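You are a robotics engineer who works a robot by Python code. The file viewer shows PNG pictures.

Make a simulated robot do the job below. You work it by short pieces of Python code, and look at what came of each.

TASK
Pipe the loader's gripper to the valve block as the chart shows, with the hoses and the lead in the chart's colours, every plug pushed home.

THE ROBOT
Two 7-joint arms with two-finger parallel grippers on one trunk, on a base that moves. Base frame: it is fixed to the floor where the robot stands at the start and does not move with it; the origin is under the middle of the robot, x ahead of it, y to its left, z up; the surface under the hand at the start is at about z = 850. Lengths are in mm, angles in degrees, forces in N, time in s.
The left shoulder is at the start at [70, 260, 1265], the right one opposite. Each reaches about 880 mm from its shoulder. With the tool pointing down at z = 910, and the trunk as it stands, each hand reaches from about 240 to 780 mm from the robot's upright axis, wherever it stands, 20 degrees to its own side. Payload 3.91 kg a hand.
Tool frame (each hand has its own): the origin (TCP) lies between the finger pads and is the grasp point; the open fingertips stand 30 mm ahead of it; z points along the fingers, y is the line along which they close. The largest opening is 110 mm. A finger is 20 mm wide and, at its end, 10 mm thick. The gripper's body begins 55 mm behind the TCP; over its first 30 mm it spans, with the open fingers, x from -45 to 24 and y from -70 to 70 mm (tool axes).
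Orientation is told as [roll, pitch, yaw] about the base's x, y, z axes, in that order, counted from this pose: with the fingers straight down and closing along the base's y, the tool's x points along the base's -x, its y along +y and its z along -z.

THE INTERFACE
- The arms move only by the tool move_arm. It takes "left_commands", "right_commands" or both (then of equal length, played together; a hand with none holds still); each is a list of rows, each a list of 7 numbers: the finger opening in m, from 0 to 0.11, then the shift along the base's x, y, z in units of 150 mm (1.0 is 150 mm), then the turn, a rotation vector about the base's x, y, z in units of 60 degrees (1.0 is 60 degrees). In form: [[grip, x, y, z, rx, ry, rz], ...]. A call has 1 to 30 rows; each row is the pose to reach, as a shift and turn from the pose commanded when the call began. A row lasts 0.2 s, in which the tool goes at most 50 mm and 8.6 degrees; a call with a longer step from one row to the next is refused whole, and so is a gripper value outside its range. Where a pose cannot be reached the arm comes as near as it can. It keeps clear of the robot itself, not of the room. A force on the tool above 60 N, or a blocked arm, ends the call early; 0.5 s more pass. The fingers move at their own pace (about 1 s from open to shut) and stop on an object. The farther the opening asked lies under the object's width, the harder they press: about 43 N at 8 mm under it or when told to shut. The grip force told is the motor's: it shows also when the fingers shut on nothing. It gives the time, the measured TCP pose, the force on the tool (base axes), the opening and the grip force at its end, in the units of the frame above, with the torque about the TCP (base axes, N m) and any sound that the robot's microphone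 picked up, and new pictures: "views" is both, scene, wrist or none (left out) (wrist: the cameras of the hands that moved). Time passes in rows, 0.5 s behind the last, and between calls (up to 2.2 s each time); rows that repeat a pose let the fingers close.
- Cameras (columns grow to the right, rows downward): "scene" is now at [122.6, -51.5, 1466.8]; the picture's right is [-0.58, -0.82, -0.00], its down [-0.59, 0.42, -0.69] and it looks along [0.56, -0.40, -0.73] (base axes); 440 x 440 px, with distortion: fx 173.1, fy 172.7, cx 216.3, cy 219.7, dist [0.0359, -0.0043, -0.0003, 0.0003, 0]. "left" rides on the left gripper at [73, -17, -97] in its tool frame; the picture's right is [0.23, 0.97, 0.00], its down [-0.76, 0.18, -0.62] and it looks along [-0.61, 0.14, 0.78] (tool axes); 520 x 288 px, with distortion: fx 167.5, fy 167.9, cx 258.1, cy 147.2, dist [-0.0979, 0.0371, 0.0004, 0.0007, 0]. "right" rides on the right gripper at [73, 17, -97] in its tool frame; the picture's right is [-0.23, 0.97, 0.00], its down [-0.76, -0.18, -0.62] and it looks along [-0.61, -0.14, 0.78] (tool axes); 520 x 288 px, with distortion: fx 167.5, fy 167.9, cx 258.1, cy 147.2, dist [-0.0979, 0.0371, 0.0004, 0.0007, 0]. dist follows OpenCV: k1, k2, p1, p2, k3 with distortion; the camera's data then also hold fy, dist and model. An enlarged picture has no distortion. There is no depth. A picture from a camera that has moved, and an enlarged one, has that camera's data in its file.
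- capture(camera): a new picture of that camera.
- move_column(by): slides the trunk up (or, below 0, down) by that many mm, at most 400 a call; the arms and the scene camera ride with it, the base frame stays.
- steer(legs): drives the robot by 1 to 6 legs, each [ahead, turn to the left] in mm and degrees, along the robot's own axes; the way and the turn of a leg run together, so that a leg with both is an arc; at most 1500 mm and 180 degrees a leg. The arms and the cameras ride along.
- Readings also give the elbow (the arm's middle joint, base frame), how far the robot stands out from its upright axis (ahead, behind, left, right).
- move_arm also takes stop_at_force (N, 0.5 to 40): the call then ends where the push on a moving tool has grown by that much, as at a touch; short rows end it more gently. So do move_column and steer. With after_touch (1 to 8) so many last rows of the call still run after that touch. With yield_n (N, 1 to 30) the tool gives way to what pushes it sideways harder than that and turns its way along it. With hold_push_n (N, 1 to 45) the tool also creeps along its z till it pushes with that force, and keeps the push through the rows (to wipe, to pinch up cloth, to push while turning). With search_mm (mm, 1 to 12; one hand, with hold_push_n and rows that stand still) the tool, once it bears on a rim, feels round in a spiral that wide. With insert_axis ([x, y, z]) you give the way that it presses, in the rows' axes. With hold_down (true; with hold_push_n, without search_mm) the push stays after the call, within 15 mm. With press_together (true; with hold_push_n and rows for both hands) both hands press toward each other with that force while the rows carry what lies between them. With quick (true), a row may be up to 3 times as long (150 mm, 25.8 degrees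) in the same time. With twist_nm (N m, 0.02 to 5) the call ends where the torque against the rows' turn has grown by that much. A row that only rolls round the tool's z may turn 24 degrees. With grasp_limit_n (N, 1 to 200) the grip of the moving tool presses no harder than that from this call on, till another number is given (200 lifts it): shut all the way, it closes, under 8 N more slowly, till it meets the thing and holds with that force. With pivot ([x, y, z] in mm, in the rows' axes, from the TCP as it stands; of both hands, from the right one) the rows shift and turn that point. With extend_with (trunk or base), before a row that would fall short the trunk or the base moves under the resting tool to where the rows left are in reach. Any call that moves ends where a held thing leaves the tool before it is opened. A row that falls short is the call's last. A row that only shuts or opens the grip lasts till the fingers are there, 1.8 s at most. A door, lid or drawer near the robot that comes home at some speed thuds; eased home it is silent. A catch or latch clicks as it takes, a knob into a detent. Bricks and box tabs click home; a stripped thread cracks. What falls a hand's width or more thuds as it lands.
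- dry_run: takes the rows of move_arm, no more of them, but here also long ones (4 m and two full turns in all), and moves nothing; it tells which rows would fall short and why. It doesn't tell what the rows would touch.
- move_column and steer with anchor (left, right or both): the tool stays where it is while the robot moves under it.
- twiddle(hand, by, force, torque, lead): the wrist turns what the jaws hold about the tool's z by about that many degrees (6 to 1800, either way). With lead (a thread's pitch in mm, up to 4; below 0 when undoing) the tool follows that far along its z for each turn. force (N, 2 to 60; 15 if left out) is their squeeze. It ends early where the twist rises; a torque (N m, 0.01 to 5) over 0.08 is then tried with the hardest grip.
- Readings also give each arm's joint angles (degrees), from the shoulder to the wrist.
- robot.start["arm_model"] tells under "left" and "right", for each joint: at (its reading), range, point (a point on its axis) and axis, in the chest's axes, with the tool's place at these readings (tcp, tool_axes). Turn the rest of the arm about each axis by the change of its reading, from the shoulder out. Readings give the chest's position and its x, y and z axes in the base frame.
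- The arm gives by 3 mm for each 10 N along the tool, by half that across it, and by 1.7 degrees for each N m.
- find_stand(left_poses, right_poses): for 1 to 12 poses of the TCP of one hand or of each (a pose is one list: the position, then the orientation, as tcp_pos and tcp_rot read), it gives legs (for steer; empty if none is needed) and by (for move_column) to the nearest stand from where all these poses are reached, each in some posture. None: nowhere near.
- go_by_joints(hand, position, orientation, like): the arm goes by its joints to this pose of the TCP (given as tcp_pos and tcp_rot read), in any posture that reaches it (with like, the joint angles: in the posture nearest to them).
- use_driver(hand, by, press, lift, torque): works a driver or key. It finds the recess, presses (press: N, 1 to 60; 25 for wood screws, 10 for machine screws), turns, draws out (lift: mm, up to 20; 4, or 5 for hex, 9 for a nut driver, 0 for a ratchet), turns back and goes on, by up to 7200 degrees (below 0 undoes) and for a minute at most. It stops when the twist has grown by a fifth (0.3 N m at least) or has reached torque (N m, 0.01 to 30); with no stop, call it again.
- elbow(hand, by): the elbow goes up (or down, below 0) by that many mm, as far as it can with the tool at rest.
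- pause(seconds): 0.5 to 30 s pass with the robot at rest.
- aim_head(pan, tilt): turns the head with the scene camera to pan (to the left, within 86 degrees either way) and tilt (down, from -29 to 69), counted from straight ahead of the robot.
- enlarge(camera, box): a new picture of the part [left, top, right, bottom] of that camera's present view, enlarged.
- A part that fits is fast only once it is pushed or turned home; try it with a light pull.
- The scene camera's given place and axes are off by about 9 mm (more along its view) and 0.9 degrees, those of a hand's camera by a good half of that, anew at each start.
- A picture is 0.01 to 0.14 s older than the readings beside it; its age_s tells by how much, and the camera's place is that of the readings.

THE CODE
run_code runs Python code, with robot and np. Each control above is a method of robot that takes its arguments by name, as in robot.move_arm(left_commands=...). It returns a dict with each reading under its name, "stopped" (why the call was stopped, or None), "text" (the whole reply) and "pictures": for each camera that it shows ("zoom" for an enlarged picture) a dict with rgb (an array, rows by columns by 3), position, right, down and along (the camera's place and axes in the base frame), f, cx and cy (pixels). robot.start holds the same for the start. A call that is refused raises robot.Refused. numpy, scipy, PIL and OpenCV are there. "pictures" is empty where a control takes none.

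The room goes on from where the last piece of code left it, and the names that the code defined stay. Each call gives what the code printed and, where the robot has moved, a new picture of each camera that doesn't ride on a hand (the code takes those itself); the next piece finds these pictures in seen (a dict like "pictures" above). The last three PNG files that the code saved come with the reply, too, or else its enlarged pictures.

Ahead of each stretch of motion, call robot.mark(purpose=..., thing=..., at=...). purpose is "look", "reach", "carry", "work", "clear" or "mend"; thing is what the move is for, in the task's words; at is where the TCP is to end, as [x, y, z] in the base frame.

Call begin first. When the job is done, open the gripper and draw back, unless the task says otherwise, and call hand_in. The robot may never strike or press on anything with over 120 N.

Request:
begin()

```text
The code runs in /workdir/runs/start0.
time_s: 0.0
left_tcp_pos: [457.7, 0.3, 1277.0]
left_tcp_rot: [0.0, 0.0, -0.1]
left_wrist_force: [0.7, 0.7, 0.7]
left_moment: [0.0, -0.02, -0.01]
left_opening: 110.3
left_gripper_force: 0.1
left_joint angles: [147.3, -3.5, -122.1, 93.2, -48.8, 55.1, -169.1]
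left_elbow: [286.9, 212.1, 1572.4]
right_tcp_pos: [373.3, -392.2, 1251.6]
right_tcp_rot: [0.0, 0.1, -0.1]
right_wrist_force: [-0.4, -0.4, -0.5]
right_moment: [-0.02, 0.01, 0.03]
right_opening: 110.1
right_gripper_force: 0.0
right_joint angles: [-9.5, 137.8, 26.3, 124.3, -66.4, 43.2, 149.5]
right_elbow: [142.8, -502.1, 1547.0]
trunk travel left (down, up): [-775.0, 165.0]
robot x, y, heading: [-0.5, 0.1, -0.2]
stands out: [506.0, 284.0, 324.0, 586.0]
chest position: [-0.6, 0.6, 1264.3]
chest axes: [[1.0, 0.0, -0.0001], [0.0, 1.0, 0.0002], [0.0001, -0.0002, 1.0]]
head pan, tilt: [-35.2, 46.6]
at 0 s; pictures: scene
```

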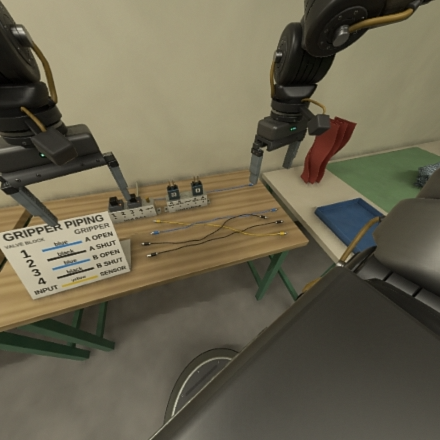

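```python
from PIL import Image
import cv2, json
def save(p,name):
    Image.fromarray(p['rgb']).save(name)
print(robot.start.keys())
r=robot.enlarge(camera='scene',box=[0,190,150,320]); save(r['pictures']['zoom'],'a.png'); print({k:v for k,v in r['pictures']['zoom'].items() if k!='rgb'}, r['pictures']['zoom']['rgb'].shape)
r=robot.enlarge(camera='scene',box=[100,150,220,250]); save(r['pictures']['zoom'],'b.png')
r=robot.enlarge(camera='scene',box=[135,170,305,290]); save(r['pictures']['zoom'],'c.png')
print(robot.start['arm_model'])
```

```text
dict_keys(['stopped', 'text', 'time_s', 'left_tcp_pos', 'left_tcp_rot', 'left_wrist_force', 'left_moment', 'left_opening', 'left_gripper_force', 'left_joint angles', 'left_elbow', 'right_tcp_pos', 'right_tcp_rot', 'right_wrist_force', 'right_moment', 'right_opening', 'right_gripper_force', 'right_joint angles', 'right_elbow', 'trunk travel left (down, up)', 'robot x, y, heading', 'stands out', 'chest position', 'chest axes', 'head pan, tilt', 'pictures', 'arm_model'])
{'position': array([ 122.6,  -51.5, 1466.8]), 'right': array([-5.771e-01, -8.167e-01, -1.000e-04]), 'down': array([-0.5938,  0.4196, -0.6865]), 'along': array([ 0.5607, -0.3961, -0.7271]), 'f': 535.7, 'cx': 642.1, 'cy': 112.4, 'age_s': 0.021} (440, 440, 3)
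{'left': {'at': [147.32, -3.51, -122.13, 93.19, -48.76, 55.14, -169.09], 'range': [[-66.0, 170.0], [-23.0, 147.0], [-147.0, 147.0], [2.0, 144.0], [-84.0, 84.0], [-115.0, 115.0], [-172.0, 172.0]], 'point': [[69.8, 188.0, 0.0], [69.8, 260.4, 0.0], [131.0, 253.5, 95.4], [286.8, 211.1, 307.7], [394.5, 12.7, 245.7], [456.9, 0.7, 201.3], [456.9, 0.7, 146.3]], 'axis': [[0.0, -1.0, 0.0002], [-0.8417, 0.0001, 0.5399], [-0.5389, 0.061, -0.8402], [0.7304, 0.5308, -0.4299], [-0.5614, 0.108, -0.8205], [0.1888, 0.982, 0.0001], [0.0001, -0.0001, 1.0]], 'slides': [False, False, False, False, False, False, False], 'tcp': [456.9, 0.7, 11.3], 'tool_axes': [[-1.0, -0.0004, 0.0001], [-0.0004, 1.0, 0.0001], [-0.0001, 0.0001, -1.0]]}, 'right': {'at': [-9.53, 137.78, 26.31, 124.32, -66.36, 43.22, 149.54], 'range': [[-66.0, 170.0], [-23.0, 147.0], [-147.0, 147.0], [2.0, 144.0], [-84.0, 84.0], [-115.0, 115.0], [-172.0, 172.0]], 'point': [[69.8, -187.5, 0.1], [69.8, -259.9, 0.1], [83.7, -336.2, 83.1], [145.1, -503.9, 281.1], [327.4, -364.6, 234.6], [373.2, -391.5, 178.1], [373.3, -391.6, 123.1]], 'axis': [[0.0, -1.0, 0.0002], [-0.9862, 0.0, 0.1654], [0.1225, -0.6718, 0.7305], [-0.3374, 0.664, 0.6672], [0.6274, -0.3697, 0.6853], [0.5076, 0.8616, 0.0001], [0.0006, -0.0002, -1.0]], 'slides': [False, False, False, False, False, False, False], 'tcp': [373.3, -391.6, -11.9], 'tool_axes': [[-1.0, 0.0008, -0.0006], [0.0008, 1.0, -0.0002], [0.0006, -0.0002, -1.0]]}}
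at 0 s; pictures: a.png, b.png, c.png
```

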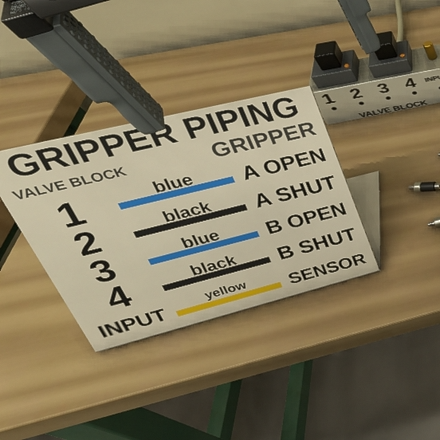

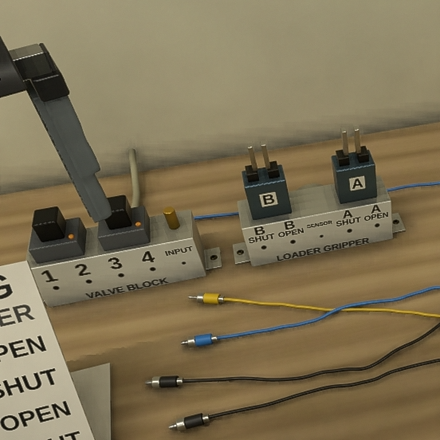

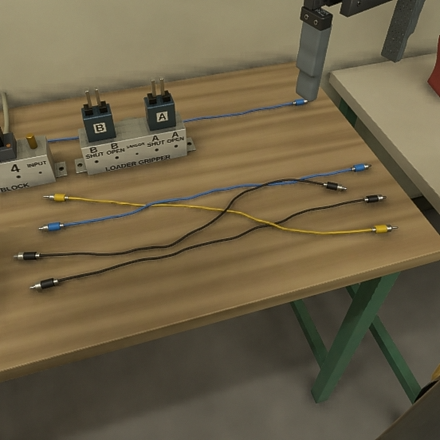

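```python
def info(p): return {k:(np.round(v,4).tolist() if hasattr(v,'shape') else v) for k,v in p.items() if k!='rgb'}
r=robot.capture(camera='left'); pl=r['pictures']['left']; print(info(pl)); Image.fromarray(pl['rgb']).resize((1040,576),Image.LANCZOS).save('a.png')
r=robot.capture(camera='right'); pr=r['pictures']['right']; print(info(pr)); Image.fromarray(pr['rgb']).resize((1040,576),Image.LANCZOS).save('b.png')
r=robot.capture(camera='scene'); ps=r['pictures']['scene']; print(info(ps)); Image.fromarray(ps['rgb']).resize((1100,1100),Image.LANCZOS).save('c.png')
```

```text
{'position': [384.5, -15.9, 1373.9], 'right': [-0.2264, 0.9741, 0.0005], 'down': [0.7621, 0.1767, 0.6229], 'along': [0.6066, 0.1414, -0.7822], 'f': 167.5, 'cx': 258.1, 'cy': 147.2, 'fy': 167.9, 'dist': [-0.0979, 0.0371, 0.0004, 0.0007, 0.0], 'model': 'radial', 'age_s': 0.042}
{'position': [300.6, -373.4, 1349.0], 'right': [0.2276, 0.9738, 0.0003], 'down': [0.761, -0.1781, 0.6238], 'along': [0.6075, -0.1417, -0.7817], 'f': 167.5, 'cx': 258.1, 'cy': 147.2, 'fy': 167.9, 'dist': [-0.0979, 0.0371, 0.0004, 0.0007, 0.0], 'model': 'radial', 'age_s': 0.016}
{'position': [122.6, -51.5, 1466.8], 'right': [-0.5771, -0.8167, -0.0001], 'down': [-0.5938, 0.4196, -0.6865], 'along': [0.5607, -0.3961, -0.7271], 'f': 173.1, 'cx': 216.3, 'cy': 219.7, 'fy': 172.7, 'dist': [0.0359, -0.0043, -0.0003, 0.0003, 0.0], 'model': 'radial', 'age_s': 0.021}
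at 0 s; pictures: a.png, b.png, c.png
```

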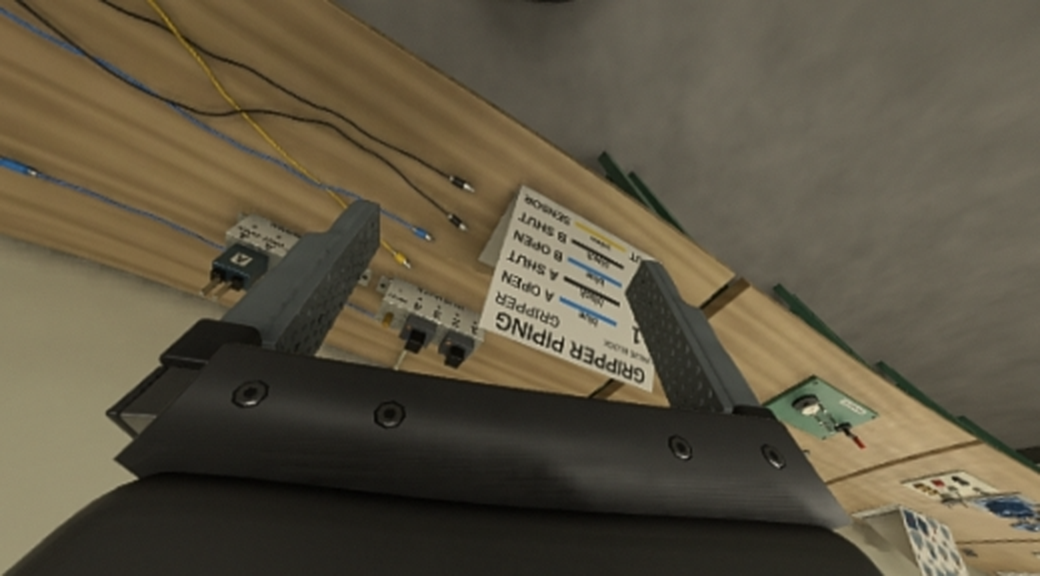

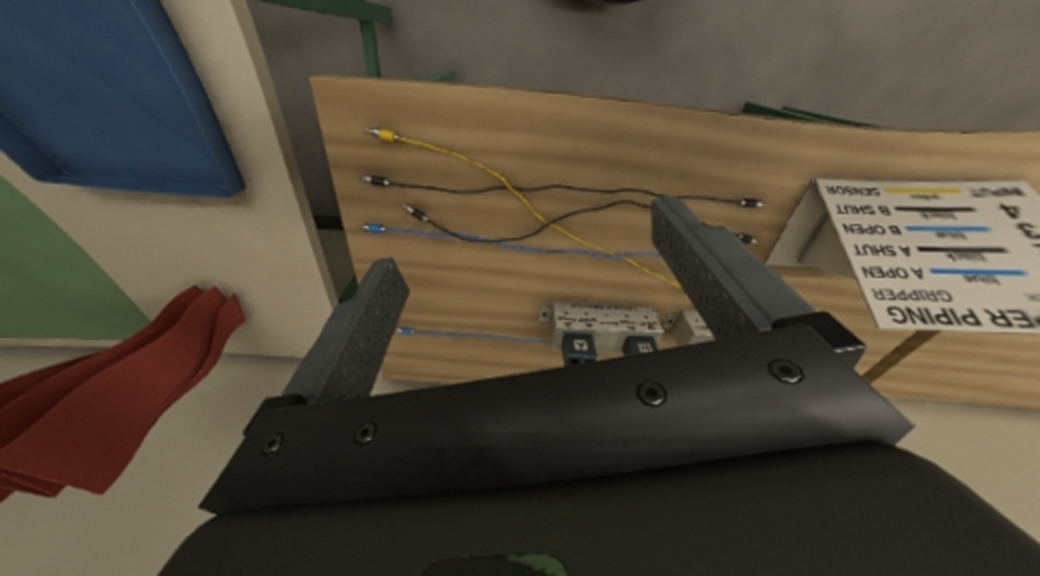

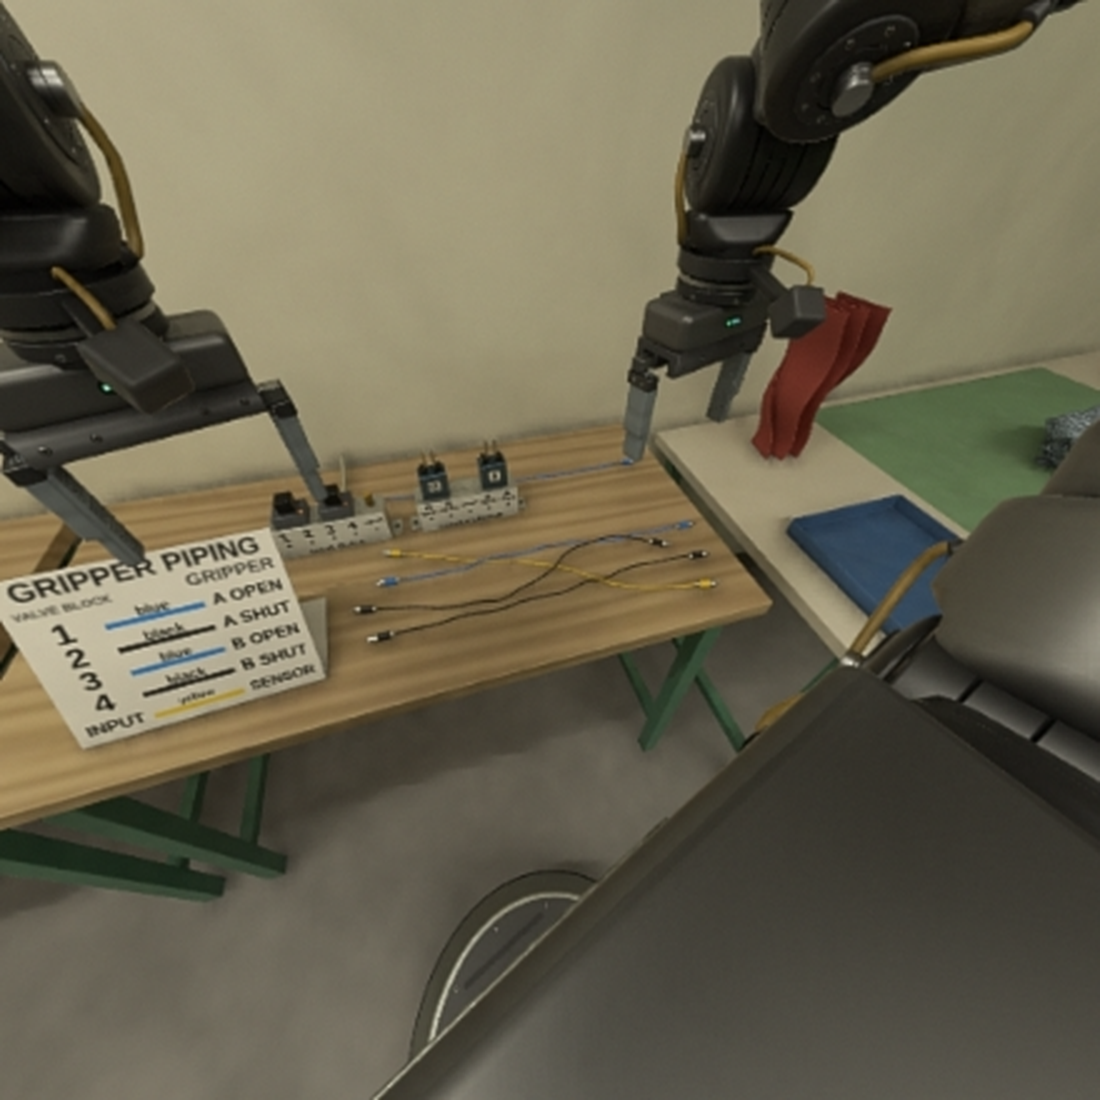

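```python
def ray(p,u,v):
    f=p['f']; fy=p.get('fy',f)
    if 'dist' in p and p['dist'] is not None:
        K=np.array([[f,0,p['cx']],[0,fy,p['cy']],[0,0,1.]])
        x,y=cv2.undistortPointsIter(np.array([[[u,v]]],float),K,np.array(p['dist'],float),None,None,(3,100,1e-9))[0,0]
    else:
        x=(u-p['cx'])/f; y=(v-p['cy'])/fy
    d=np.array(p['along'])+x*np.array(p['right'])+y*np.array(p['down'])
    return np.array(p['position'],float), d/np.linalg.norm(d)
def onz(p,u,v,z):
    o,d=ray(p,u,v); return o+d*(z-o[2])/d[2]
def proj(p,X):
    X=np.atleast_2d(np.array(X,float))-np.array(p['position'])
    c=np.stack([X@np.array(p['right']),X@np.array(p['down']),X@np.array(p['along'])],1)
    f=p['f']; fy=p.get('fy',f)
    K=np.array([[f,0,p['cx']],[0,fy,p['cy']],[0,0,1.]])
    d=np.array(p['dist'],float) if p.get('dist') is not None else np.zeros(5)
    return cv2.projectPoints(c,np.zeros(3),np.zeros(3),K,d)[0][:,0]
def tri(*obs):
    A=np.zeros((3,3)); b=np.zeros(3); R=[]
    for p,u,v in obs:
        o,d=ray(p,u,v); M=np.eye(3)-np.outer(d,d); A+=M; b+=M@o; R.append((o,M))
    X=np.linalg.solve(A,b)
    return X,[round(float(np.linalg.norm(M@(X-o))),2) for o,M in R]
def zoom(cam,box,name=None,scale=2):
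    p=robot.enlarge(camera=cam,box=[int(b) for b in box])['pictures']['zoom']
    if name:
        im=Image.fromarray(p['rgb']); im.resize((im.width*scale,im.height*scale),Image.LANCZOS).save(name)
    return p
zs1=zoom('scene',[100,170,170,240],'a.png'); print(info(zs1))
zs2=zoom('scene',[150,160,220,230],'b.png'); print(info(zs2))
zs3=zoom('scene',[225,170,300,245],'c.png'); print(info(zs3))
```

```text
{'position': [122.6, -51.5, 1466.8], 'right': [-0.5771, -0.8167, -0.0001], 'down': [-0.5938, 0.4196, -0.6865], 'along': [0.5607, -0.3961, -0.7271], 'f': 1091.2, 'cx': 726.5, 'cy': 312.1, 'age_s': 0.021}
{'position': [122.6, -51.5, 1466.8], 'right': [-0.5771, -0.8167, -0.0001], 'down': [-0.5938, 0.4196, -0.6865], 'along': [0.5607, -0.3961, -0.7271], 'f': 1089.9, 'cx': 416.0, 'cy': 374.9, 'age_s': 0.021}
{'position': [122.6, -51.5, 1466.8], 'right': [-0.5771, -0.8167, -0.0001], 'down': [-0.5938, 0.4196, -0.6865], 'along': [0.5607, -0.3961, -0.7271], 'f': 1015.9, 'cx': -49.0, 'cy': 291.1, 'age_s': 0.021}
at 0 s; pictures: a.png, b.png, c.png
```

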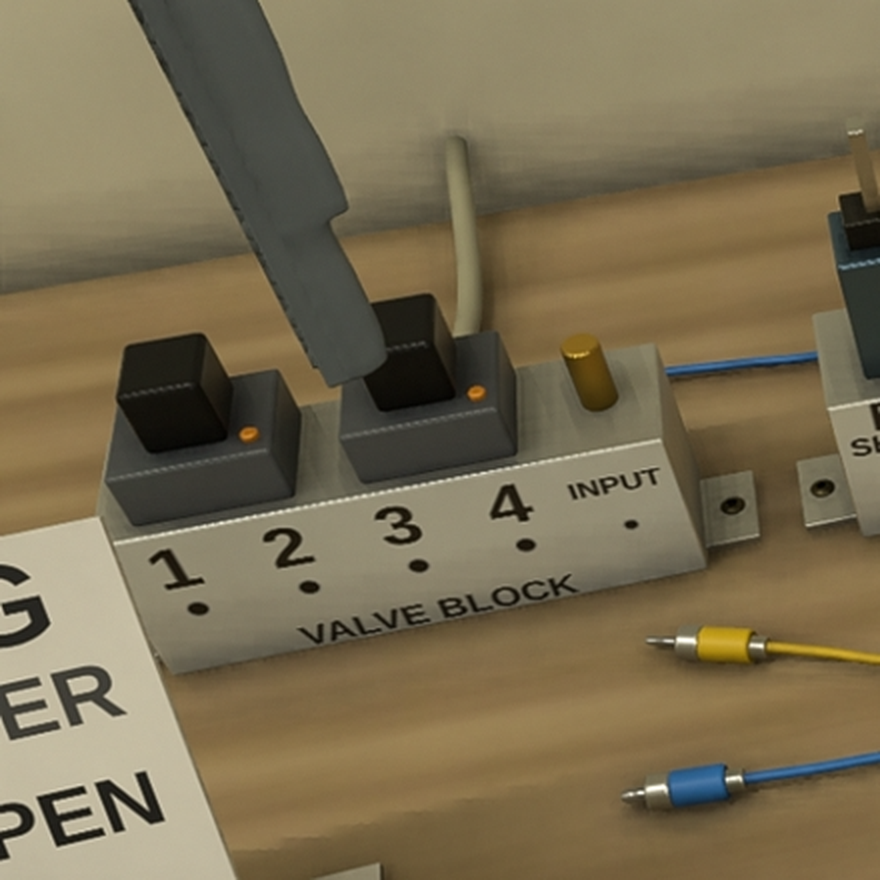

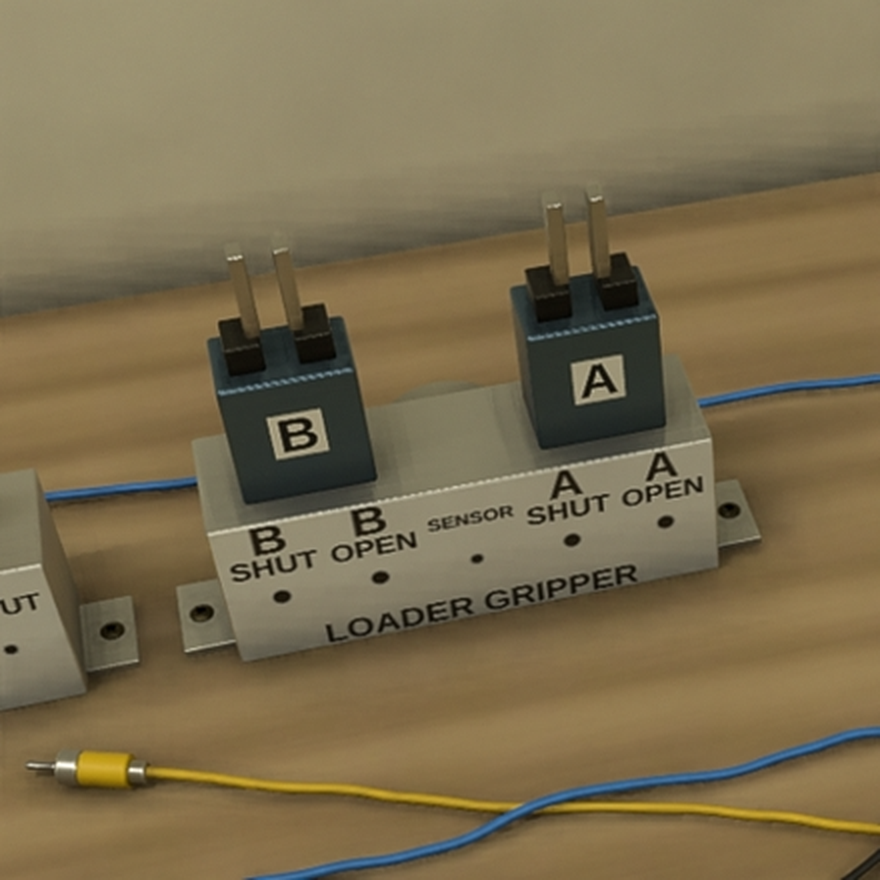

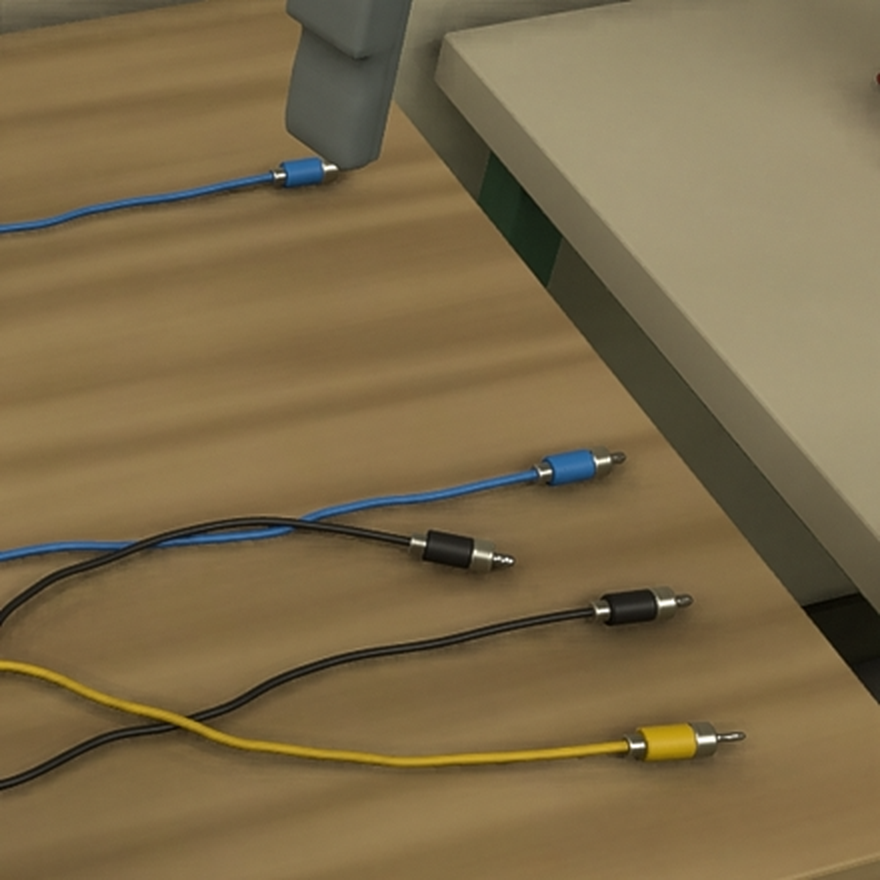

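```python
zl1=zoom('left',[175,115,255,195],'a.png'); print(info(zl1),zl1['rgb'].shape)
zr1=zoom('right',[260,130,360,190],'b.png'); print(info(zr1),zr1['rgb'].shape)
zr2=zoom('right',[170,50,290,180],'c.png'); print(info(zr2),zr2['rgb'].shape)
```

```text
{'position': [384.5, -15.9, 1373.9], 'right': [-0.2264, 0.9741, 0.0005], 'down': [0.7621, 0.1767, 0.6229], 'along': [0.6066, 0.1414, -0.7822], 'f': 588.9, 'cx': 416.1, 'cy': 116.0, 'age_s': 0.042} (289, 520, 3)
{'position': [300.6, -373.4, 1349.0], 'right': [0.2276, 0.9738, 0.0003], 'down': [0.761, -0.1781, 0.6238], 'along': [0.6075, -0.1417, -0.7817], 'f': 780.1, 'cx': 9.1, 'cy': 82.6, 'age_s': 0.016} (289, 520, 3)
{'position': [300.6, -373.4, 1349.0], 'right': [0.2276, 0.9738, 0.0003], 'down': [0.761, -0.1781, 0.6238], 'along': [0.6075, -0.1417, -0.7817], 'f': 356.1, 'cx': 323.6, 'cy': 217.2, 'age_s': 0.016} (289, 520, 3)
at 0 s; pictures: a.png, b.png, c.png
```

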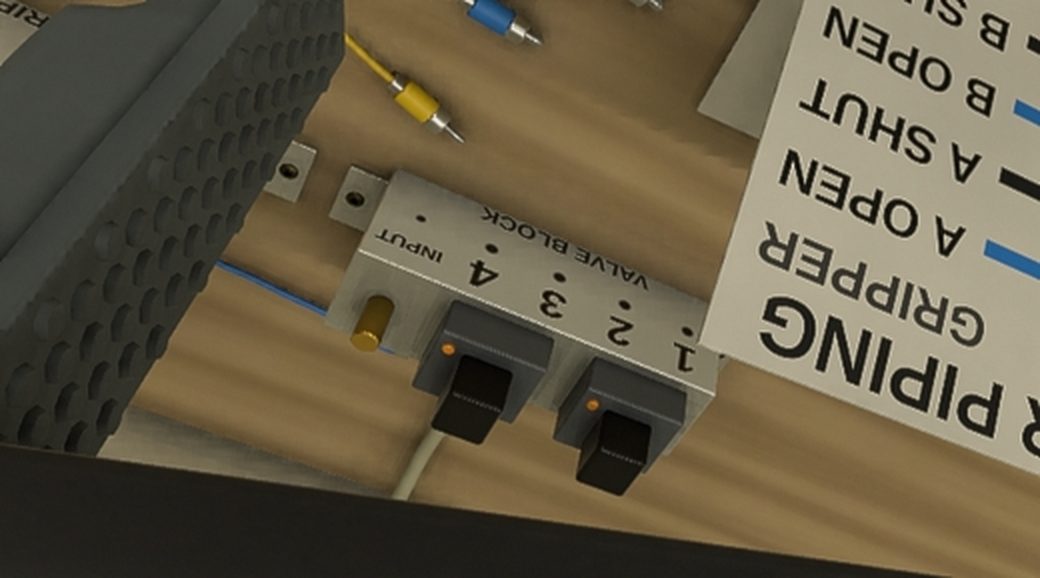

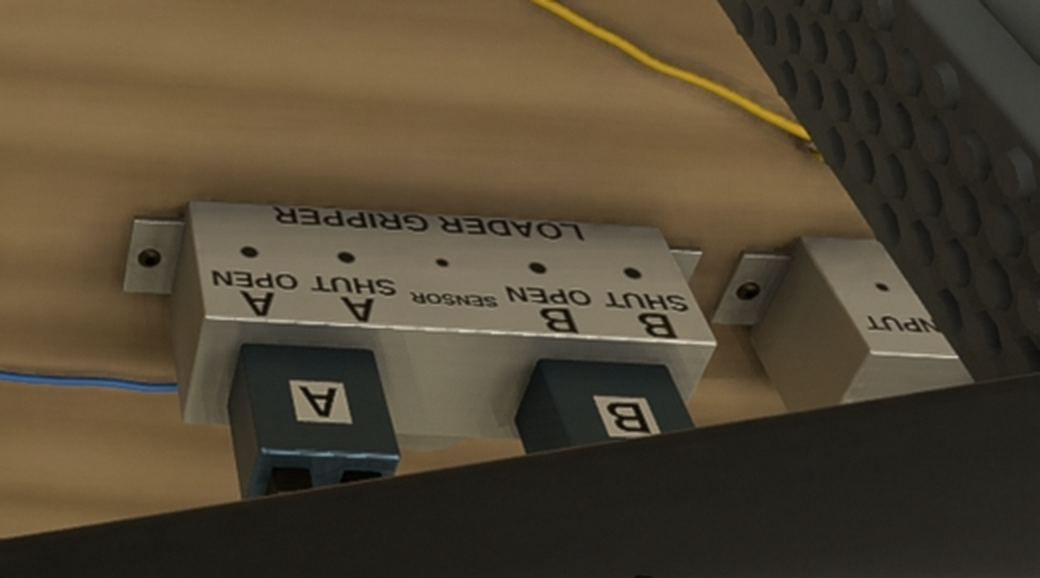

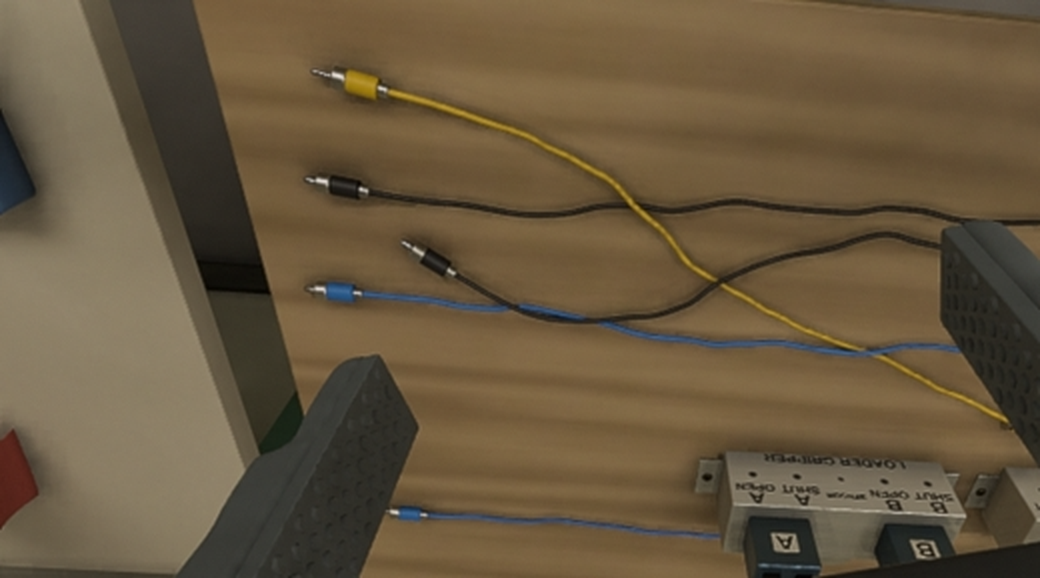

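```python
def h(u,v): return ((u+0.5)/2-0.5,(v+0.5)/2-0.5)
S={}
vs={'1':(198,608),'2':(309,587),'3':(418,565),'4':(525,545),'IN':(631,524)}
vl={'1':(687,331),'2':(624,304),'3':(559,277),'4':(491,248),'IN':(420,218)}
for k in vs:
    X,e=tri((zs1,*h(*vs[k])),(zl1,*h(*vl[k]))); print(k,X.round(1),e); S[k]=X
print('IN sr',tri((zs1,*h(*vs['IN'])),(zr1,*h(881,287))))
print('IN lr',tri((zl1,*h(*vl['IN'])),(zr1,*h(881,287))))
gs={'BS':(282,597),'BO':(380,577),'SE':(477,558),'AS':(572,540),'AO':(665,522)}
gr={'BS':(632,273),'BO':(537,268),'SE':(442,262),'AS':(346,257),'AO':(249,251)}
for k in gs:
    X,e=tri((zs2,*h(*gs[k])),(zr1,*h(*gr[k]))); print(k,X.round(1),e); S[k]=X
print('corner VB bottom right',tri((zs1,*h(706,568)),(zl1,*h(399,169)),(zr1,*h(802,238))))
print('corner VB top right',tri((zs1,*h(662,440)),(zl1,*h(360,250)),(zr1,*h(871,352))))
print('corner VB top right back',tri((zs1,*h(658,345)),(zl1,*h(326,322))))
print('corner VB top left',tri((zs1,*h(113,541)),(zl1,*h(716,393))))
print('G bottom right',tri((zs2,*h(718,567)),(zr1,*h(189,202))))
print('G top right',tri((zs2,*h(711,437)),(zr1,*h(207,317))))
print('G top left',tri((zs2,*h(209,533)),(zr1,*h(715,342))))
print('G top right back',tri((zs2,*h(675,355)),(zr1,*h(185,421))))
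print('A top front right',tri((zs2,*h(659,316)),(zr1,*h(261,453))))
print('yellow L tip', tri((zs1,*h(646,641)),(zl1,*h(464,141))))
print('yellow L body', tri((zs1,*h(724,644)),(zl1,*h(417,101))))
print('yellow L end', tri((zs1,*h(766,648)),(zl1,*h(391,79))))
print('yellow R tip', tri((zs3,*h(745,736)),(zr2,*h(311,71))))
print('yellow R body', tri((zs3,*h(668,742)),(zr2,*h(362,84))))
print('yellow R end', tri((zs3,*h(627,746)),(zr2,*h(388,92))))
print('blue R tip', tri((zs3,*h(625,457)),(zr2,*h(305,290))))
print('blue R body', tri((zs3,*h(572,466)),(zr2,*h(340,292))))
print('blue R end', tri((zs3,*h(535,473)),(zr2,*h(363,293))))
print('blue2 R body', tri((zs3,*h(303,172)),(zr2,*h(410,514))))
```

```text
1 [874.7   8.4 861.6] [0.77, 0.77]
2 [860.6 -30.2 862.5] [0.24, 0.24]
3 [847.4 -68.6 863.4] [0.01, 0.01]
4 [ 832.9 -106.8  864.8] [0.47, 0.47]
IN [ 818.5 -145.   866.6] [0.67, 0.67]
IN sr (array([ 783.84999335, -139.50912982,  898.95353865]), [2.23, 2.23])
IN lr (array([ 791.00786361, -137.34193499,  897.16315464]), [1.35, 1.35])
BS [ 752.1 -235.2  899.7] [2.99, 2.99]
BO [ 740.6 -271.1  900. ] [3.14, 3.14]
SE [ 728.  -306.9  900.8] [3.34, 3.34]
AS [ 716.3 -342.7  900.8] [3.79, 3.79]
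AO [ 704.8 -378.5  900.6] [3.96, 3.96]
corner VB bottom right (array([ 784.94230941, -157.64052379,  865.5467739 ]), [4.87, 3.13, 1.99])
corner VB top right (array([ 784.78172357, -157.62887289,  932.04384756]), [4.93, 3.78, 1.62])
corner VB top right back (array([ 880.40900995, -187.76486489,  895.28220418]), [0.19, 0.19])
corner VB top left (array([891.46294155,  26.81487845, 892.00738447]), [4.97, 4.97])
G bottom right (array([ 700.14272896, -398.66470148,  870.32347941]), [4.69, 4.69])
G top right (array([ 696.82867704, -397.19727901,  940.15175996]), [4.01, 4.01])
G top left (array([ 757.64184606, -216.23120427,  937.05675155]), [2.38, 2.38])
G top right back (array([ 748.24047578, -413.63663926,  941.23794769]), [4.11, 4.11])
A top front right (array([ 710.55890984, -385.90687337,  993.89906148]), [4.56, 4.56])
yellow L tip (array([ 781.41450576, -129.45270005,  840.35781002]), [0.3, 0.3])
yellow L body (array([ 757.37103974, -153.21152218,  845.29665308]), [0.53, 0.53])
yellow L end (array([ 746.64949489, -166.1817566 ,  844.94989867]), [0.99, 0.99])
yellow R tip (array([ 347.53239069, -610.51467561,  844.17045651]), [4.77, 4.77])
yellow R body (array([ 361.50098136, -580.18770287,  848.35116396]), [4.68, 4.68])
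yellow R end (array([ 369.67692303, -566.0686413 ,  847.94747107]), [4.75, 4.75])
blue R tip (array([ 482.99957682, -691.90083474,  849.01472282]), [6.91, 6.91])
blue R body (array([ 488.46299125, -662.20115039,  855.56592123]), [6.42, 6.42])
blue R end (array([ 493.00499923, -644.09158017,  857.53325685]), [5.76, 5.76])
blue2 R body (array([ 691.98747026, -688.33160941,  885.79814813]), [7.06, 7.06])
at 0 s; pictures: none, as the robot has not moved
```

```python
def s25(u,v): return ((u+0.5)/2.5-0.5,(v+0.5)/2.5-0.5)
pts={'front right corner':(772,600),'front edge left':(0,822),'front edge mid':(400,706),'back right corner':(622,424),'back left':(0,520),'chart front right':(326,678),'chart front left':(83,747),'chart back right':(326,598),
'yL':(393,553),'bL':(388,582),'k1L':(365,608),'k2L':(379,637),'bR':(685,524),'k1R':(659,542),'k2R':(697,554),'yR':(705,584),'b2R':(630,461),'VB br':(392,538),'VB bl':(286,558),'G bl':(424,531),'G br':(519,513),'t2 corner':(654,434),'t2 edge':(840,650)}
th=np.radians(-19); U=np.array([np.cos(th),np.sin(th),0]); V=np.array([-np.sin(th),np.cos(th),0])
for k,(u,v) in pts.items():
    X=onz(ps,*s25(u,v),850); print(k,X.round(0),'uv',round(X@U),round(X@V))
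for k,(u,v) in {'trestle foot R':(650,748),'trestle L1':(282,872),'trestle L2':(220,895),'base front':(560,872),'base l':(440,970)}.items():
    X=onz(ps,*s25(u,v),0); print(k,X.round(0),'uv',round(X@U),round(X@V))
X,e=tri((ps,*s25(270,526)),(pl,*h(480,326)),(pr,*h(878,328))); print('chart top right',X,e,X@U,X@V)
X,e=tri((ps,*s25(326,678)),(pl,*h(523,185)),(pr,*h(817,179))); print('chart front right',X,e,X@U,X@V)
print(robot.start['text'])
```

```text
front right corner [ 267. -647.  850.] uv 463 -525
front edge left [606. 398. 850.] uv 443 573
front edge mid [462. -39. 850.] uv 449 113
back right corner [ 855. -834.  850.] uv 1080 -510
back left [1293.  453.  850.] uv 1075 849
chart front right [568.  34. 850.] uv 526 218
chart front left [655. 322. 850.] uv 515 518
chart back right [722. -10. 850.] uv 686 225
yL [ 758. -148.  850.] uv 765 107
bL [ 694. -112.  850.] uv 693 120
k1L [662. -58. 850.] uv 644 160
k2L [591. -57. 850.] uv 578 139
bR [ 487. -673.  850.] uv 680 -477
k1R [ 481. -591.  850.] uv 647 -402
k2R [ 416. -627.  850.] uv 597 -457
yR [ 357. -581.  850.] uv 527 -433
b2R [ 717. -734.  850.] uv 917 -461
VB br [ 798. -162.  850.] uv 807 107
VB bl [862.  22. 850.] uv 808 302
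G bl [ 780. -223.  850.] uv 810 44
G br [ 715. -411.  850.] uv 810 -156
t2 corner [ 769. -868.  850.] uv 1010 -570
t2 edge [ 147. -648.  850.] uv 349 -565
trestle foot R [ 331. -628.    0.] uv 517 -486
trestle L1 [681. 410.   0.] uv 510 609
trestle L2 [725. 550.   0.] uv 506 756
base front [ 243. -198.    0.] uv 295 -108
base l [262. 148.   0.] uv 200 225
chart top right [ 675.05486205    2.58315986 1068.64688378] [4.21, 4.7, 2.17] 637.4359170249772 222.21879122623506
chart front right [563.04734818  35.42502753 861.88019697] [3.62, 2.94, 1.57] 520.8384658084668 216.8053075909313
time_s: 0.0
left_tcp_pos: [457.7, 0.3, 1277.0]
left_tcp_rot: [0.0, 0.0, -0.1]
left_wrist_force: [0.7, 0.7, 0.7]
left_moment: [0.0, -0.02, -0.01]
left_opening: 110.3
left_gripper_force: 0.1
left_joint angles: [147.3, -3.5, -122.1, 93.2, -48.8, 55.1, -169.1]
left_elbow: [286.9, 212.1, 1572.4]
right_tcp_pos: [373.3, -392.2, 1251.6]
right_tcp_rot: [0.0, 0.1, -0.1]
right_wrist_force: [-0.4, -0.4, -0.5]
right_moment: [-0.02, 0.01, 0.03]
right_opening: 110.1
right_gripper_force: 0.0
right_joint angles: [-9.5, 137.8, 26.3, 124.3, -66.4, 43.2, 149.5]
right_elbow: [142.8, -502.1, 1547.0]
trunk travel left (down, up): [-775.0, 165.0]
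robot x, y, heading: [-0.5, 0.1, -0.2]
stands out: [506.0, 284.0, 324.0, 586.0]
chest position: [-0.6, 0.6, 1264.3]
chest axes: [[1.0, 0.0, -0.0001], [0.0, 1.0, 0.0002], [0.0001, -0.0002, 1.0]]
head pan, tilt: [-35.2, 46.6]
at 0 s; pictures: none, as the robot has not moved
```

```python
from scipy.spatial.transform import Rotation as Rot
from scipy.optimize import least_squares
AM=robot.start['arm_model']
def fk(hand,q):
    m=AM[hand]; R=np.eye(3); t=np.zeros(3); P=[]
    for i in range(7):
        p=np.array(m['point'][i]); a=np.array(m['axis'][i]); a=a/np.linalg.norm(a)
        P.append(R@p+t)
        Ri=Rot.from_rotvec(a*np.radians(q[i]-m['at'][i])).as_matrix()
        t=t+R@(p-Ri@p); R=R@Ri
    return R@np.array(m['tcp'])+t, R@np.array(m['tool_axes']).T, np.array(P)
R0=np.diag([-1.,1,-1])
def Rtool(yaw,tilt,roll=0):
    # forward dir yaw; tilt: fingers point forward by tilt; roll about the plug axis
    return Rot.from_euler('z',yaw,degrees=True).as_matrix()@Rot.from_euler('x',roll,degrees=True).as_matrix()@Rot.from_euler('y',-tilt,degrees=True).as_matrix()@R0
def ik(hand,p,R,q0,wreg=0.02,elb=None):
    rg=np.array(AM[hand]['range']); q0=np.clip(np.array(q0,float),rg[:,0]+1.01,rg[:,1]-1.01)
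    def f(q):
        a,b,P=fk(hand,q)
        e=[a-p,300*Rot.from_matrix(b@R.T).as_rotvec(),wreg*(q-q0)]
        if elb: e.append([elb*(P[3][2]-400)])
        return np.concatenate(e)
    s=least_squares(f,q0,bounds=(rg[:,0]+1,rg[:,1]-1))
    a,b,P=fk(hand,s.x)
    return s.x,np.linalg.norm(a-p),np.degrees(Rot.from_matrix(b@R.T).magnitude()),P
rng=np.random.default_rng(0)
def sols(hand,p,R,n=12):
    rg=np.array(AM[hand]['range']); out=[]
    for i in range(n):
        q,e,a,P=ik(hand,p,R,rng.uniform(rg[:,0],rg[:,1]),wreg=0.002)
        if e<1 and a<0.5: out.append((q,P))
    return out
ru,rv,rz=240,40,1264
for hand,name,(u,v,z),yaw,tilt in [('left','s1',(778,278,908),0,15),('left','IN',(778,126,908),0,15),('left','k2L',(578,133,882),90,15),('left','yL',(765,101,882),70,15),('left','b2L',(900,150,882),90,0),
   ('right','BS',(773,25,905),0,25),('right','AO',(773,-137,905),0,25),('right','yR',(527,-423,882),-90,25),('right','b2R',(900,-450,882),-90,25)]:
    p=np.array([u-ru,v-rv,z-rz],float); R=Rtool(yaw,tilt)
    q,e,a,P=ik(hand,p,R,AM[hand]['at'])
    print(hand,name,'near start',q.round(0),round(e,1),round(a,1),'elbow',(P[3]+[ru,rv,rz]).round(0))
    for q,P in sols(hand,p,R,8): print('     ',q.round(0),'elbow',(P[3]+[ru,rv,rz]).round(0))
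```

```text
left s1 near start [ 109.   12. -146.  114.  -42.  -18. -171.] 34.0 8.5 elbow [ 672.  363. 1360.]
      [ 108.   20. -146.  108.  -36.  -12.  170.] elbow [ 661.  416. 1349.]
left IN near start [ 107.   -3. -144.  100.  -36.   -6. -171.] 0.0 0.0 elbow [ 677.  263. 1353.]
      [  31.    3.  -42.  101.   32. -114.   11.] elbow [523. 297. 950.]
      [ 79.  13. -92.  94. -83. -26. 170.] elbow [ 678.  356. 1190.]
left k2L near start [ 102.  -15. -136.  120.  -53.   -2.  -55.] 0.0 0.0 elbow [ 667.  185. 1319.]
left yL near start [  99.  -12. -138.   83.  -56.   11. -106.] 0.0 0.0 elbow [ 674.  199. 1299.]
left b2L near start [  89.   -6. -137.   43.  -53.   32. -120.] 0.0 0.0 elbow [ 684.  240. 1238.]
      [ 81. -17. 111.  15.  74.  20.  -2.] elbow [ 673.  217. 1193.]
      [  48.  -11.  -17.   53.   27. -103.   83.] elbow [ 605.  220. 1039.]
      [ 81. -17. 111.  14.  75.  20.  -2.] elbow [ 674.  220. 1192.]
      [  49.  -11.  -19.   51.   35. -102.   77.] elbow [ 608.  217. 1044.]
      [  86.   -6. -127.   35.  -64.   27. -131.] elbow [ 681.  235. 1219.]
right BS near start [-65. 146.  46. 126. -32. -20. 166.] 195.8 19.3 elbow [ 615. -413. 1383.]
right AO near start [-65. 146.  35. 123. -30. -23. 162.] 97.6 9.5 elbow [ 614. -417. 1378.]
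      [ 80.  28. -99. 109. -76. -38. 169.] elbow [ 653. -369. 1198.]
      [  85.   27. -107.  110.  -70.  -35.  171.] elbow [ 659. -362. 1224.]
      [ 73.  28. -88. 109. -83. -40. 167.] elbow [ 644. -372. 1165.]
      [  22.   12.  -34.  113.   32. -105.    5.] elbow [ 473. -281.  927.]
      [  18.    7.  -24.  113.   14. -105.   12.] elbow [ 456. -252.  915.]
      [  85.   27. -107.  110.  -70.  -35.  171.] elbow [ 659. -362. 1224.]
right yR near start [  40.   69. -105.  137.   83. -114.   91.] 7.0 2.2 elbow [ 411. -562. 1133.]
      [ 74. -21. 110. 135.  54. -36. -99.] elbow [ 656. -108. 1155.]
right b2R near start [-65. 134.  38.  68. -62.  14. 171.] 191.5 32.4 elbow [ 570. -479. 1359.]
      [ 77.   4.  90.  24.  67.  16. -28.] elbow [ 676. -274. 1179.]
      [  84.   16. -143.   29.  -64.   19. -155.] elbow [ 674. -307. 1202.]
      [ 47.  21. -14.  53.  -2. -96.  87.] elbow [ 590. -349. 1043.]
      [ 71.  23. -52.  17. -69. -57. 158.] elbow [ 655. -345. 1167.]
      [ 65.   6.  12.  16.  70. -55.  12.] elbow [ 664. -264. 1134.]
      [ 47.  21. -16.  53.   5. -96.  81.] elbow [ 590. -346. 1042.]
      [ 49.  18. -21.  47.  35. -94.  55.] elbow [ 603. -327. 1048.]
      [ 86.  -1. 124.  47.  37.  33. -63.] elbow [ 686. -240. 1219.]
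at 0 s; pictures: none, as the robot has not moved
```

```python
def rotv(a,ang):
    K=np.array([[0,-a[2],a[1]],[a[2],0,-a[0]],[-a[1],a[0],0]])
    return np.eye(3)[None]+np.sin(ang)[:,None,None]*K+(1-np.cos(ang))[:,None,None]*(K@K)
def fkv(hand,Q):
    m=AM[hand]; n=len(Q); R=np.tile(np.eye(3),(n,1,1)); t=np.zeros((n,3)); P=[];A=[]
    for i in range(7):
        p=np.array(m['point'][i]); a=np.array(m['axis'][i]); a=a/np.linalg.norm(a)
        P.append(R@p+t); A.append(R@a)
        Ri=rotv(a,np.radians(Q[:,i]-m['at'][i]))
        t=t+np.einsum('nij,nj->ni',R,p-Ri@p); R=R@Ri
    return R@np.array(m['tcp'])+t, R@np.array(m['tool_axes']).T, np.stack(P,1), np.stack(A,1)
def ikv(hand,p,R,Q,it=40,mar=3):
    rg=np.array(AM[hand]['range']); Q=Q.copy()
    for k in range(it):
        a,b,P,A=fkv(hand,Q)
        e=np.concatenate([p-a,300*Rot.from_matrix(R@b.transpose(0,2,1)).as_rotvec()],1)
        J=np.concatenate([np.cross(A,a[:,None]-P),300*A],2).transpose(0,2,1)
        lam=(30 if k<it-10 else 3)**2
        dq=np.einsum('nji,nj->ni',J,np.linalg.solve(J@J.transpose(0,2,1)+lam*np.eye(6),e[...,None])[...,0])
        dq=np.degrees(dq); dq*=np.minimum(1,25/(np.abs(dq).max(1,keepdims=True)+1e-9))
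        Q=np.clip(Q+dq,rg[:,0]+mar,rg[:,1]-mar)
    a,b,P,A=fkv(hand,Q)
    ok=(np.linalg.norm(a-p,axis=1)<1)&(Rot.from_matrix(R@b.transpose(0,2,1)).magnitude()<0.005)
    return Q[ok],P[ok]
# chart as points (table frame u,v,z)
CH=np.array([[520+117*s,v,850+218*s] for s in np.linspace(0,1,12) for v in np.linspace(218,520,16)])
def clear(Pw):
    # Pw n,7,3 ; capsule clearance to chart, table
    segs=[(1,3,60),(3,4,52),(4,5,45),(5,6,45)]; c=np.full(len(Pw),1e9); ct=c.copy()
    for i,j,r in segs:
        for s in np.linspace(0,1,8):
            X=Pw[:,i]*(1-s)+Pw[:,j]*s
            c=np.minimum(c,np.linalg.norm(X[:,None]-CH[None],axis=2).min(1)-r)
            ct=np.minimum(ct,X[:,2]-850-r)
    return c,ct
def survey(hand,stand,pose,n=150):
    ru,rv,hd,rz=stand; (u,v,z),yaw,tilt,roll=pose
    Rh=Rot.from_euler('z',hd,degrees=True).as_matrix(); o=np.array([ru,rv,rz],float)
    p=Rh.T@(np.array([u,v,z])-o); R=Rh.T@Rtool(yaw,tilt,roll)
    rg=np.array(AM[hand]['range'])
    Q,P=ikv(hand,p,R,rng.uniform(rg[:,0],rg[:,1],(n,7)))
    Pw=P@Rh.T+o
    if len(Q)==0: return Q,Pw,np.array([]),np.array([]),np.array([])
    c,ct=clear(Pw); m=np.minimum(Q-rg[:,0],rg[:,1]-Q).min(1)
    return Q,Pw,c,ct,m
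def show(hand,stand,name,pose,n=200):
    Q,Pw,c,ct,m=survey(hand,stand,pose,n)
    print(hand,name,len(Q))
    if not len(Q): return
    key=[(int(round(q[2]/45)),int(round(q[6]/120))) for q in Q]
    for k in sorted(set(key)):
        idx=[i for i in range(len(Q)) if key[i]==k]; i=max(idx,key=lambda i:min(m[i],15)+min(c[i],50)/5)
        print('    ',Q[i].round(0),'elb',Pw[i,3].round(0),'chart',round(c[i]),'tab',round(ct[i]),'mar',round(m[i]))
poses={'s1':((778,278,908),0,15,0),'IN':((778,126,908),0,15,0),'k2L':((578,133,882),90,15,0),'yL':((765,101,882),70,15,0),'BS':((773,25,905),0,25,0),'AO':((773,-137,905),0,25,0),'yR':((527,-423,882),-90,25,0),'b2R':((900,-450,882),-90,25,0)}
import time; t0=time.time()
for k,p in poses.items(): show('right',(200,200,0,1380),k,p)
print(time.time()-t0)
```

```text
right s1 49
     [ 59. -16. -72.  36. -62. -47. 122.] elb [ 581.   72. 1208.] chart 50 tab 143 mar 7
     [ 38. -16. -39.  54. -17. -81.  59.] elb [ 508.   64. 1111.] chart -6 tab 143 mar 7
     [ 52. -15. -54.  41. -55. -64. 105.] elb [ 563.   60. 1171.] chart 50 tab 143 mar 8
right IN 72
     [  81.    3. -124.   73.  -50.  -14.  163.] elb [ 641.  -52. 1302.] chart 87 tab 143 mar 9
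     [ 69.   8. -98.  69. -64. -28. 147.] elb [ 623.  -81. 1241.] chart 87 tab 143 mar 20
     [ 25.  -5. -27.  79.   4. -90.  24.] elb [ 453.  -12. 1051.] chart 74 tab 141 mar 18
     [ 35.  -1. -25.  68. -68. -82.  92.] elb [ 512.  -39. 1088.] chart 87 tab 143 mar 16
     [ 27.  -4. -21.  76. -33. -89.  54.] elb [ 468.  -21. 1058.] chart 87 tab 143 mar 19
     [ 29.  -4. -20.  75. -43. -88.  64.] elb [ 476.  -24. 1064.] chart 87 tab 143 mar 19
right k2L 76
     [  70.   18. -116.  105.  -47.  -24.   78.] elb [ 611. -149. 1239.] chart 78 tab 117 mar 31
     [ 52.  22. -87. 103. -68. -33.  68.] elb [ 555. -172. 1156.] chart 78 tab 117 mar 16
     [  -1.   -8.  -24.  106.   27. -104.  -93.] elb [ 290.    4. 1006.] chart 78 tab 96 mar 11
     [  -2.   -9.  -21.  106.   20. -103.  -89.] elb [ 284.   13. 1008.] chart 78 tab 98 mar 12
right yL 72
     [  76.   13. -120.   72.  -40.   -1.   81.] elb [ 630. -119. 1276.] chart 151 tab 117 mar 27
     [ 59.  16. -81.  66. -62. -19.  58.] elb [ 592. -136. 1195.] chart 151 tab 117 mar 22
     [ 62.  16. -86.  67. -60. -16.  61.] elb [ 598. -137. 1205.] chart 151 tab 117 mar 24
     [ 53.  15. -66.  63. -69. -28.  51.] elb [ 576. -130. 1167.] chart 151 tab 117 mar 15
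     [ 22. -14.   3.  75.  -8. -92. -60.] elb [ 439.   31. 1053.] chart 125 tab 117 mar 9
     [ 29.  -9.   7.  64. -66. -86.  -6.] elb [ 481.   -8. 1069.] chart 151 tab 117 mar 14
right BS 94
     [  79.   19. -124.   89.  -42.  -32.  156.] elb [ 626. -162. 1297.] chart 156 tab 132 mar 16
     [ 52.  26. -74.  86. -61. -51. 127.] elb [ 555. -199. 1172.] chart 156 tab 132 mar 23
     [ 28.  15. -29.  86. -60. -73.  88.] elb [ 469. -143. 1067.] chart 156 tab 132 mar 24
     [ 20. -19.  -3.  85.  64. -69. -61.] elb [ 419.   62. 1053.] chart 80 tab 132 mar 4
     [ 16.   0. -19.  91.  19. -81.   1.] elb [ 400.  -52. 1023.] chart 142 tab 113 mar 23
     [ 22.  10. -19.  88. -45. -79.  64.] elb [ 436. -113. 1043.] chart 156 tab 132 mar 33
right AO 84
     [  73.   44. -113.   90.  -36.  -29.  128.] elb [ 548. -300. 1284.] chart 314 tab 132 mar 34
     [ 54.  46. -79.  88. -48. -36. 114.] elb [ 505. -310. 1218.] chart 314 tab 132 mar 36
     [ 28.  34. -27.  86. -63. -54.  87.] elb [ 445. -259. 1109.] chart 314 tab 132 mar 21
     [ 21.  -9.  18.  89.  44. -79. -62.] elb [ 432.   -7. 1041.] chart 216 tab 131 mar 14
     [ 17.   8.  14.  88. -51. -77.  37.] elb [ 408. -121. 1032.] chart 314 tab 122 mar 31
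     [ 22.  24.  -8.  85. -65. -64.  72.] elb [ 427. -211. 1069.] chart 314 tab 132 mar 19
     [ 25. -13.  23.  87.  56. -76. -78.] elb [ 452.   13. 1055.] chart 198 tab 132 mar 10
     [  84.  -17.  134.   90.   37.  -29. -161.] elb [ 635.   27. 1321.] chart 257 tab 132 mar 6
right yR 94
     [  64.   71. -113.   94.  -53.  -35. -156.] elb [ 399. -409. 1303.] chart 496 tab 109 mar 16
     [  57.   72. -104.   94.  -55.  -36. -158.] elb [ 389. -410. 1295.] chart 496 tab 109 mar 14
     [  30.   72.  -66.   93.  -62.  -41. -165.] elb [ 354. -411. 1261.] chart 496 tab 109 mar 7
     [ -3.  23.  14.  92.  64. -89.  13.] elb [ 283. -215. 1034.] chart 446 tab 109 mar 20
     [ 28.  -0.  60.  90.  75. -53. -52.] elb [ 460.  -87. 1053.] chart 279 tab 109 mar 9
     [ -8.  21.  29.  98.  -4. -89.  68.] elb [ 247. -210. 1032.] chart 473 tab 109 mar 26
     [ 53.  -3.  98.  94.  52. -35. -74.] elb [ 569.  -74. 1147.] chart 250 tab 109 mar 20
     [ 37.  -3.  74.  92.  67. -46. -60.] elb [ 504.  -72. 1081.] chart 255 tab 109 mar 17
     [ 68.   4. 121.  96.  35. -27. -88.] elb [ 612. -111. 1224.] chart 305 tab 109 mar 26
right b2R 0
1.9750103950500488
at 0 s; pictures: none, as the robot has not moved
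```

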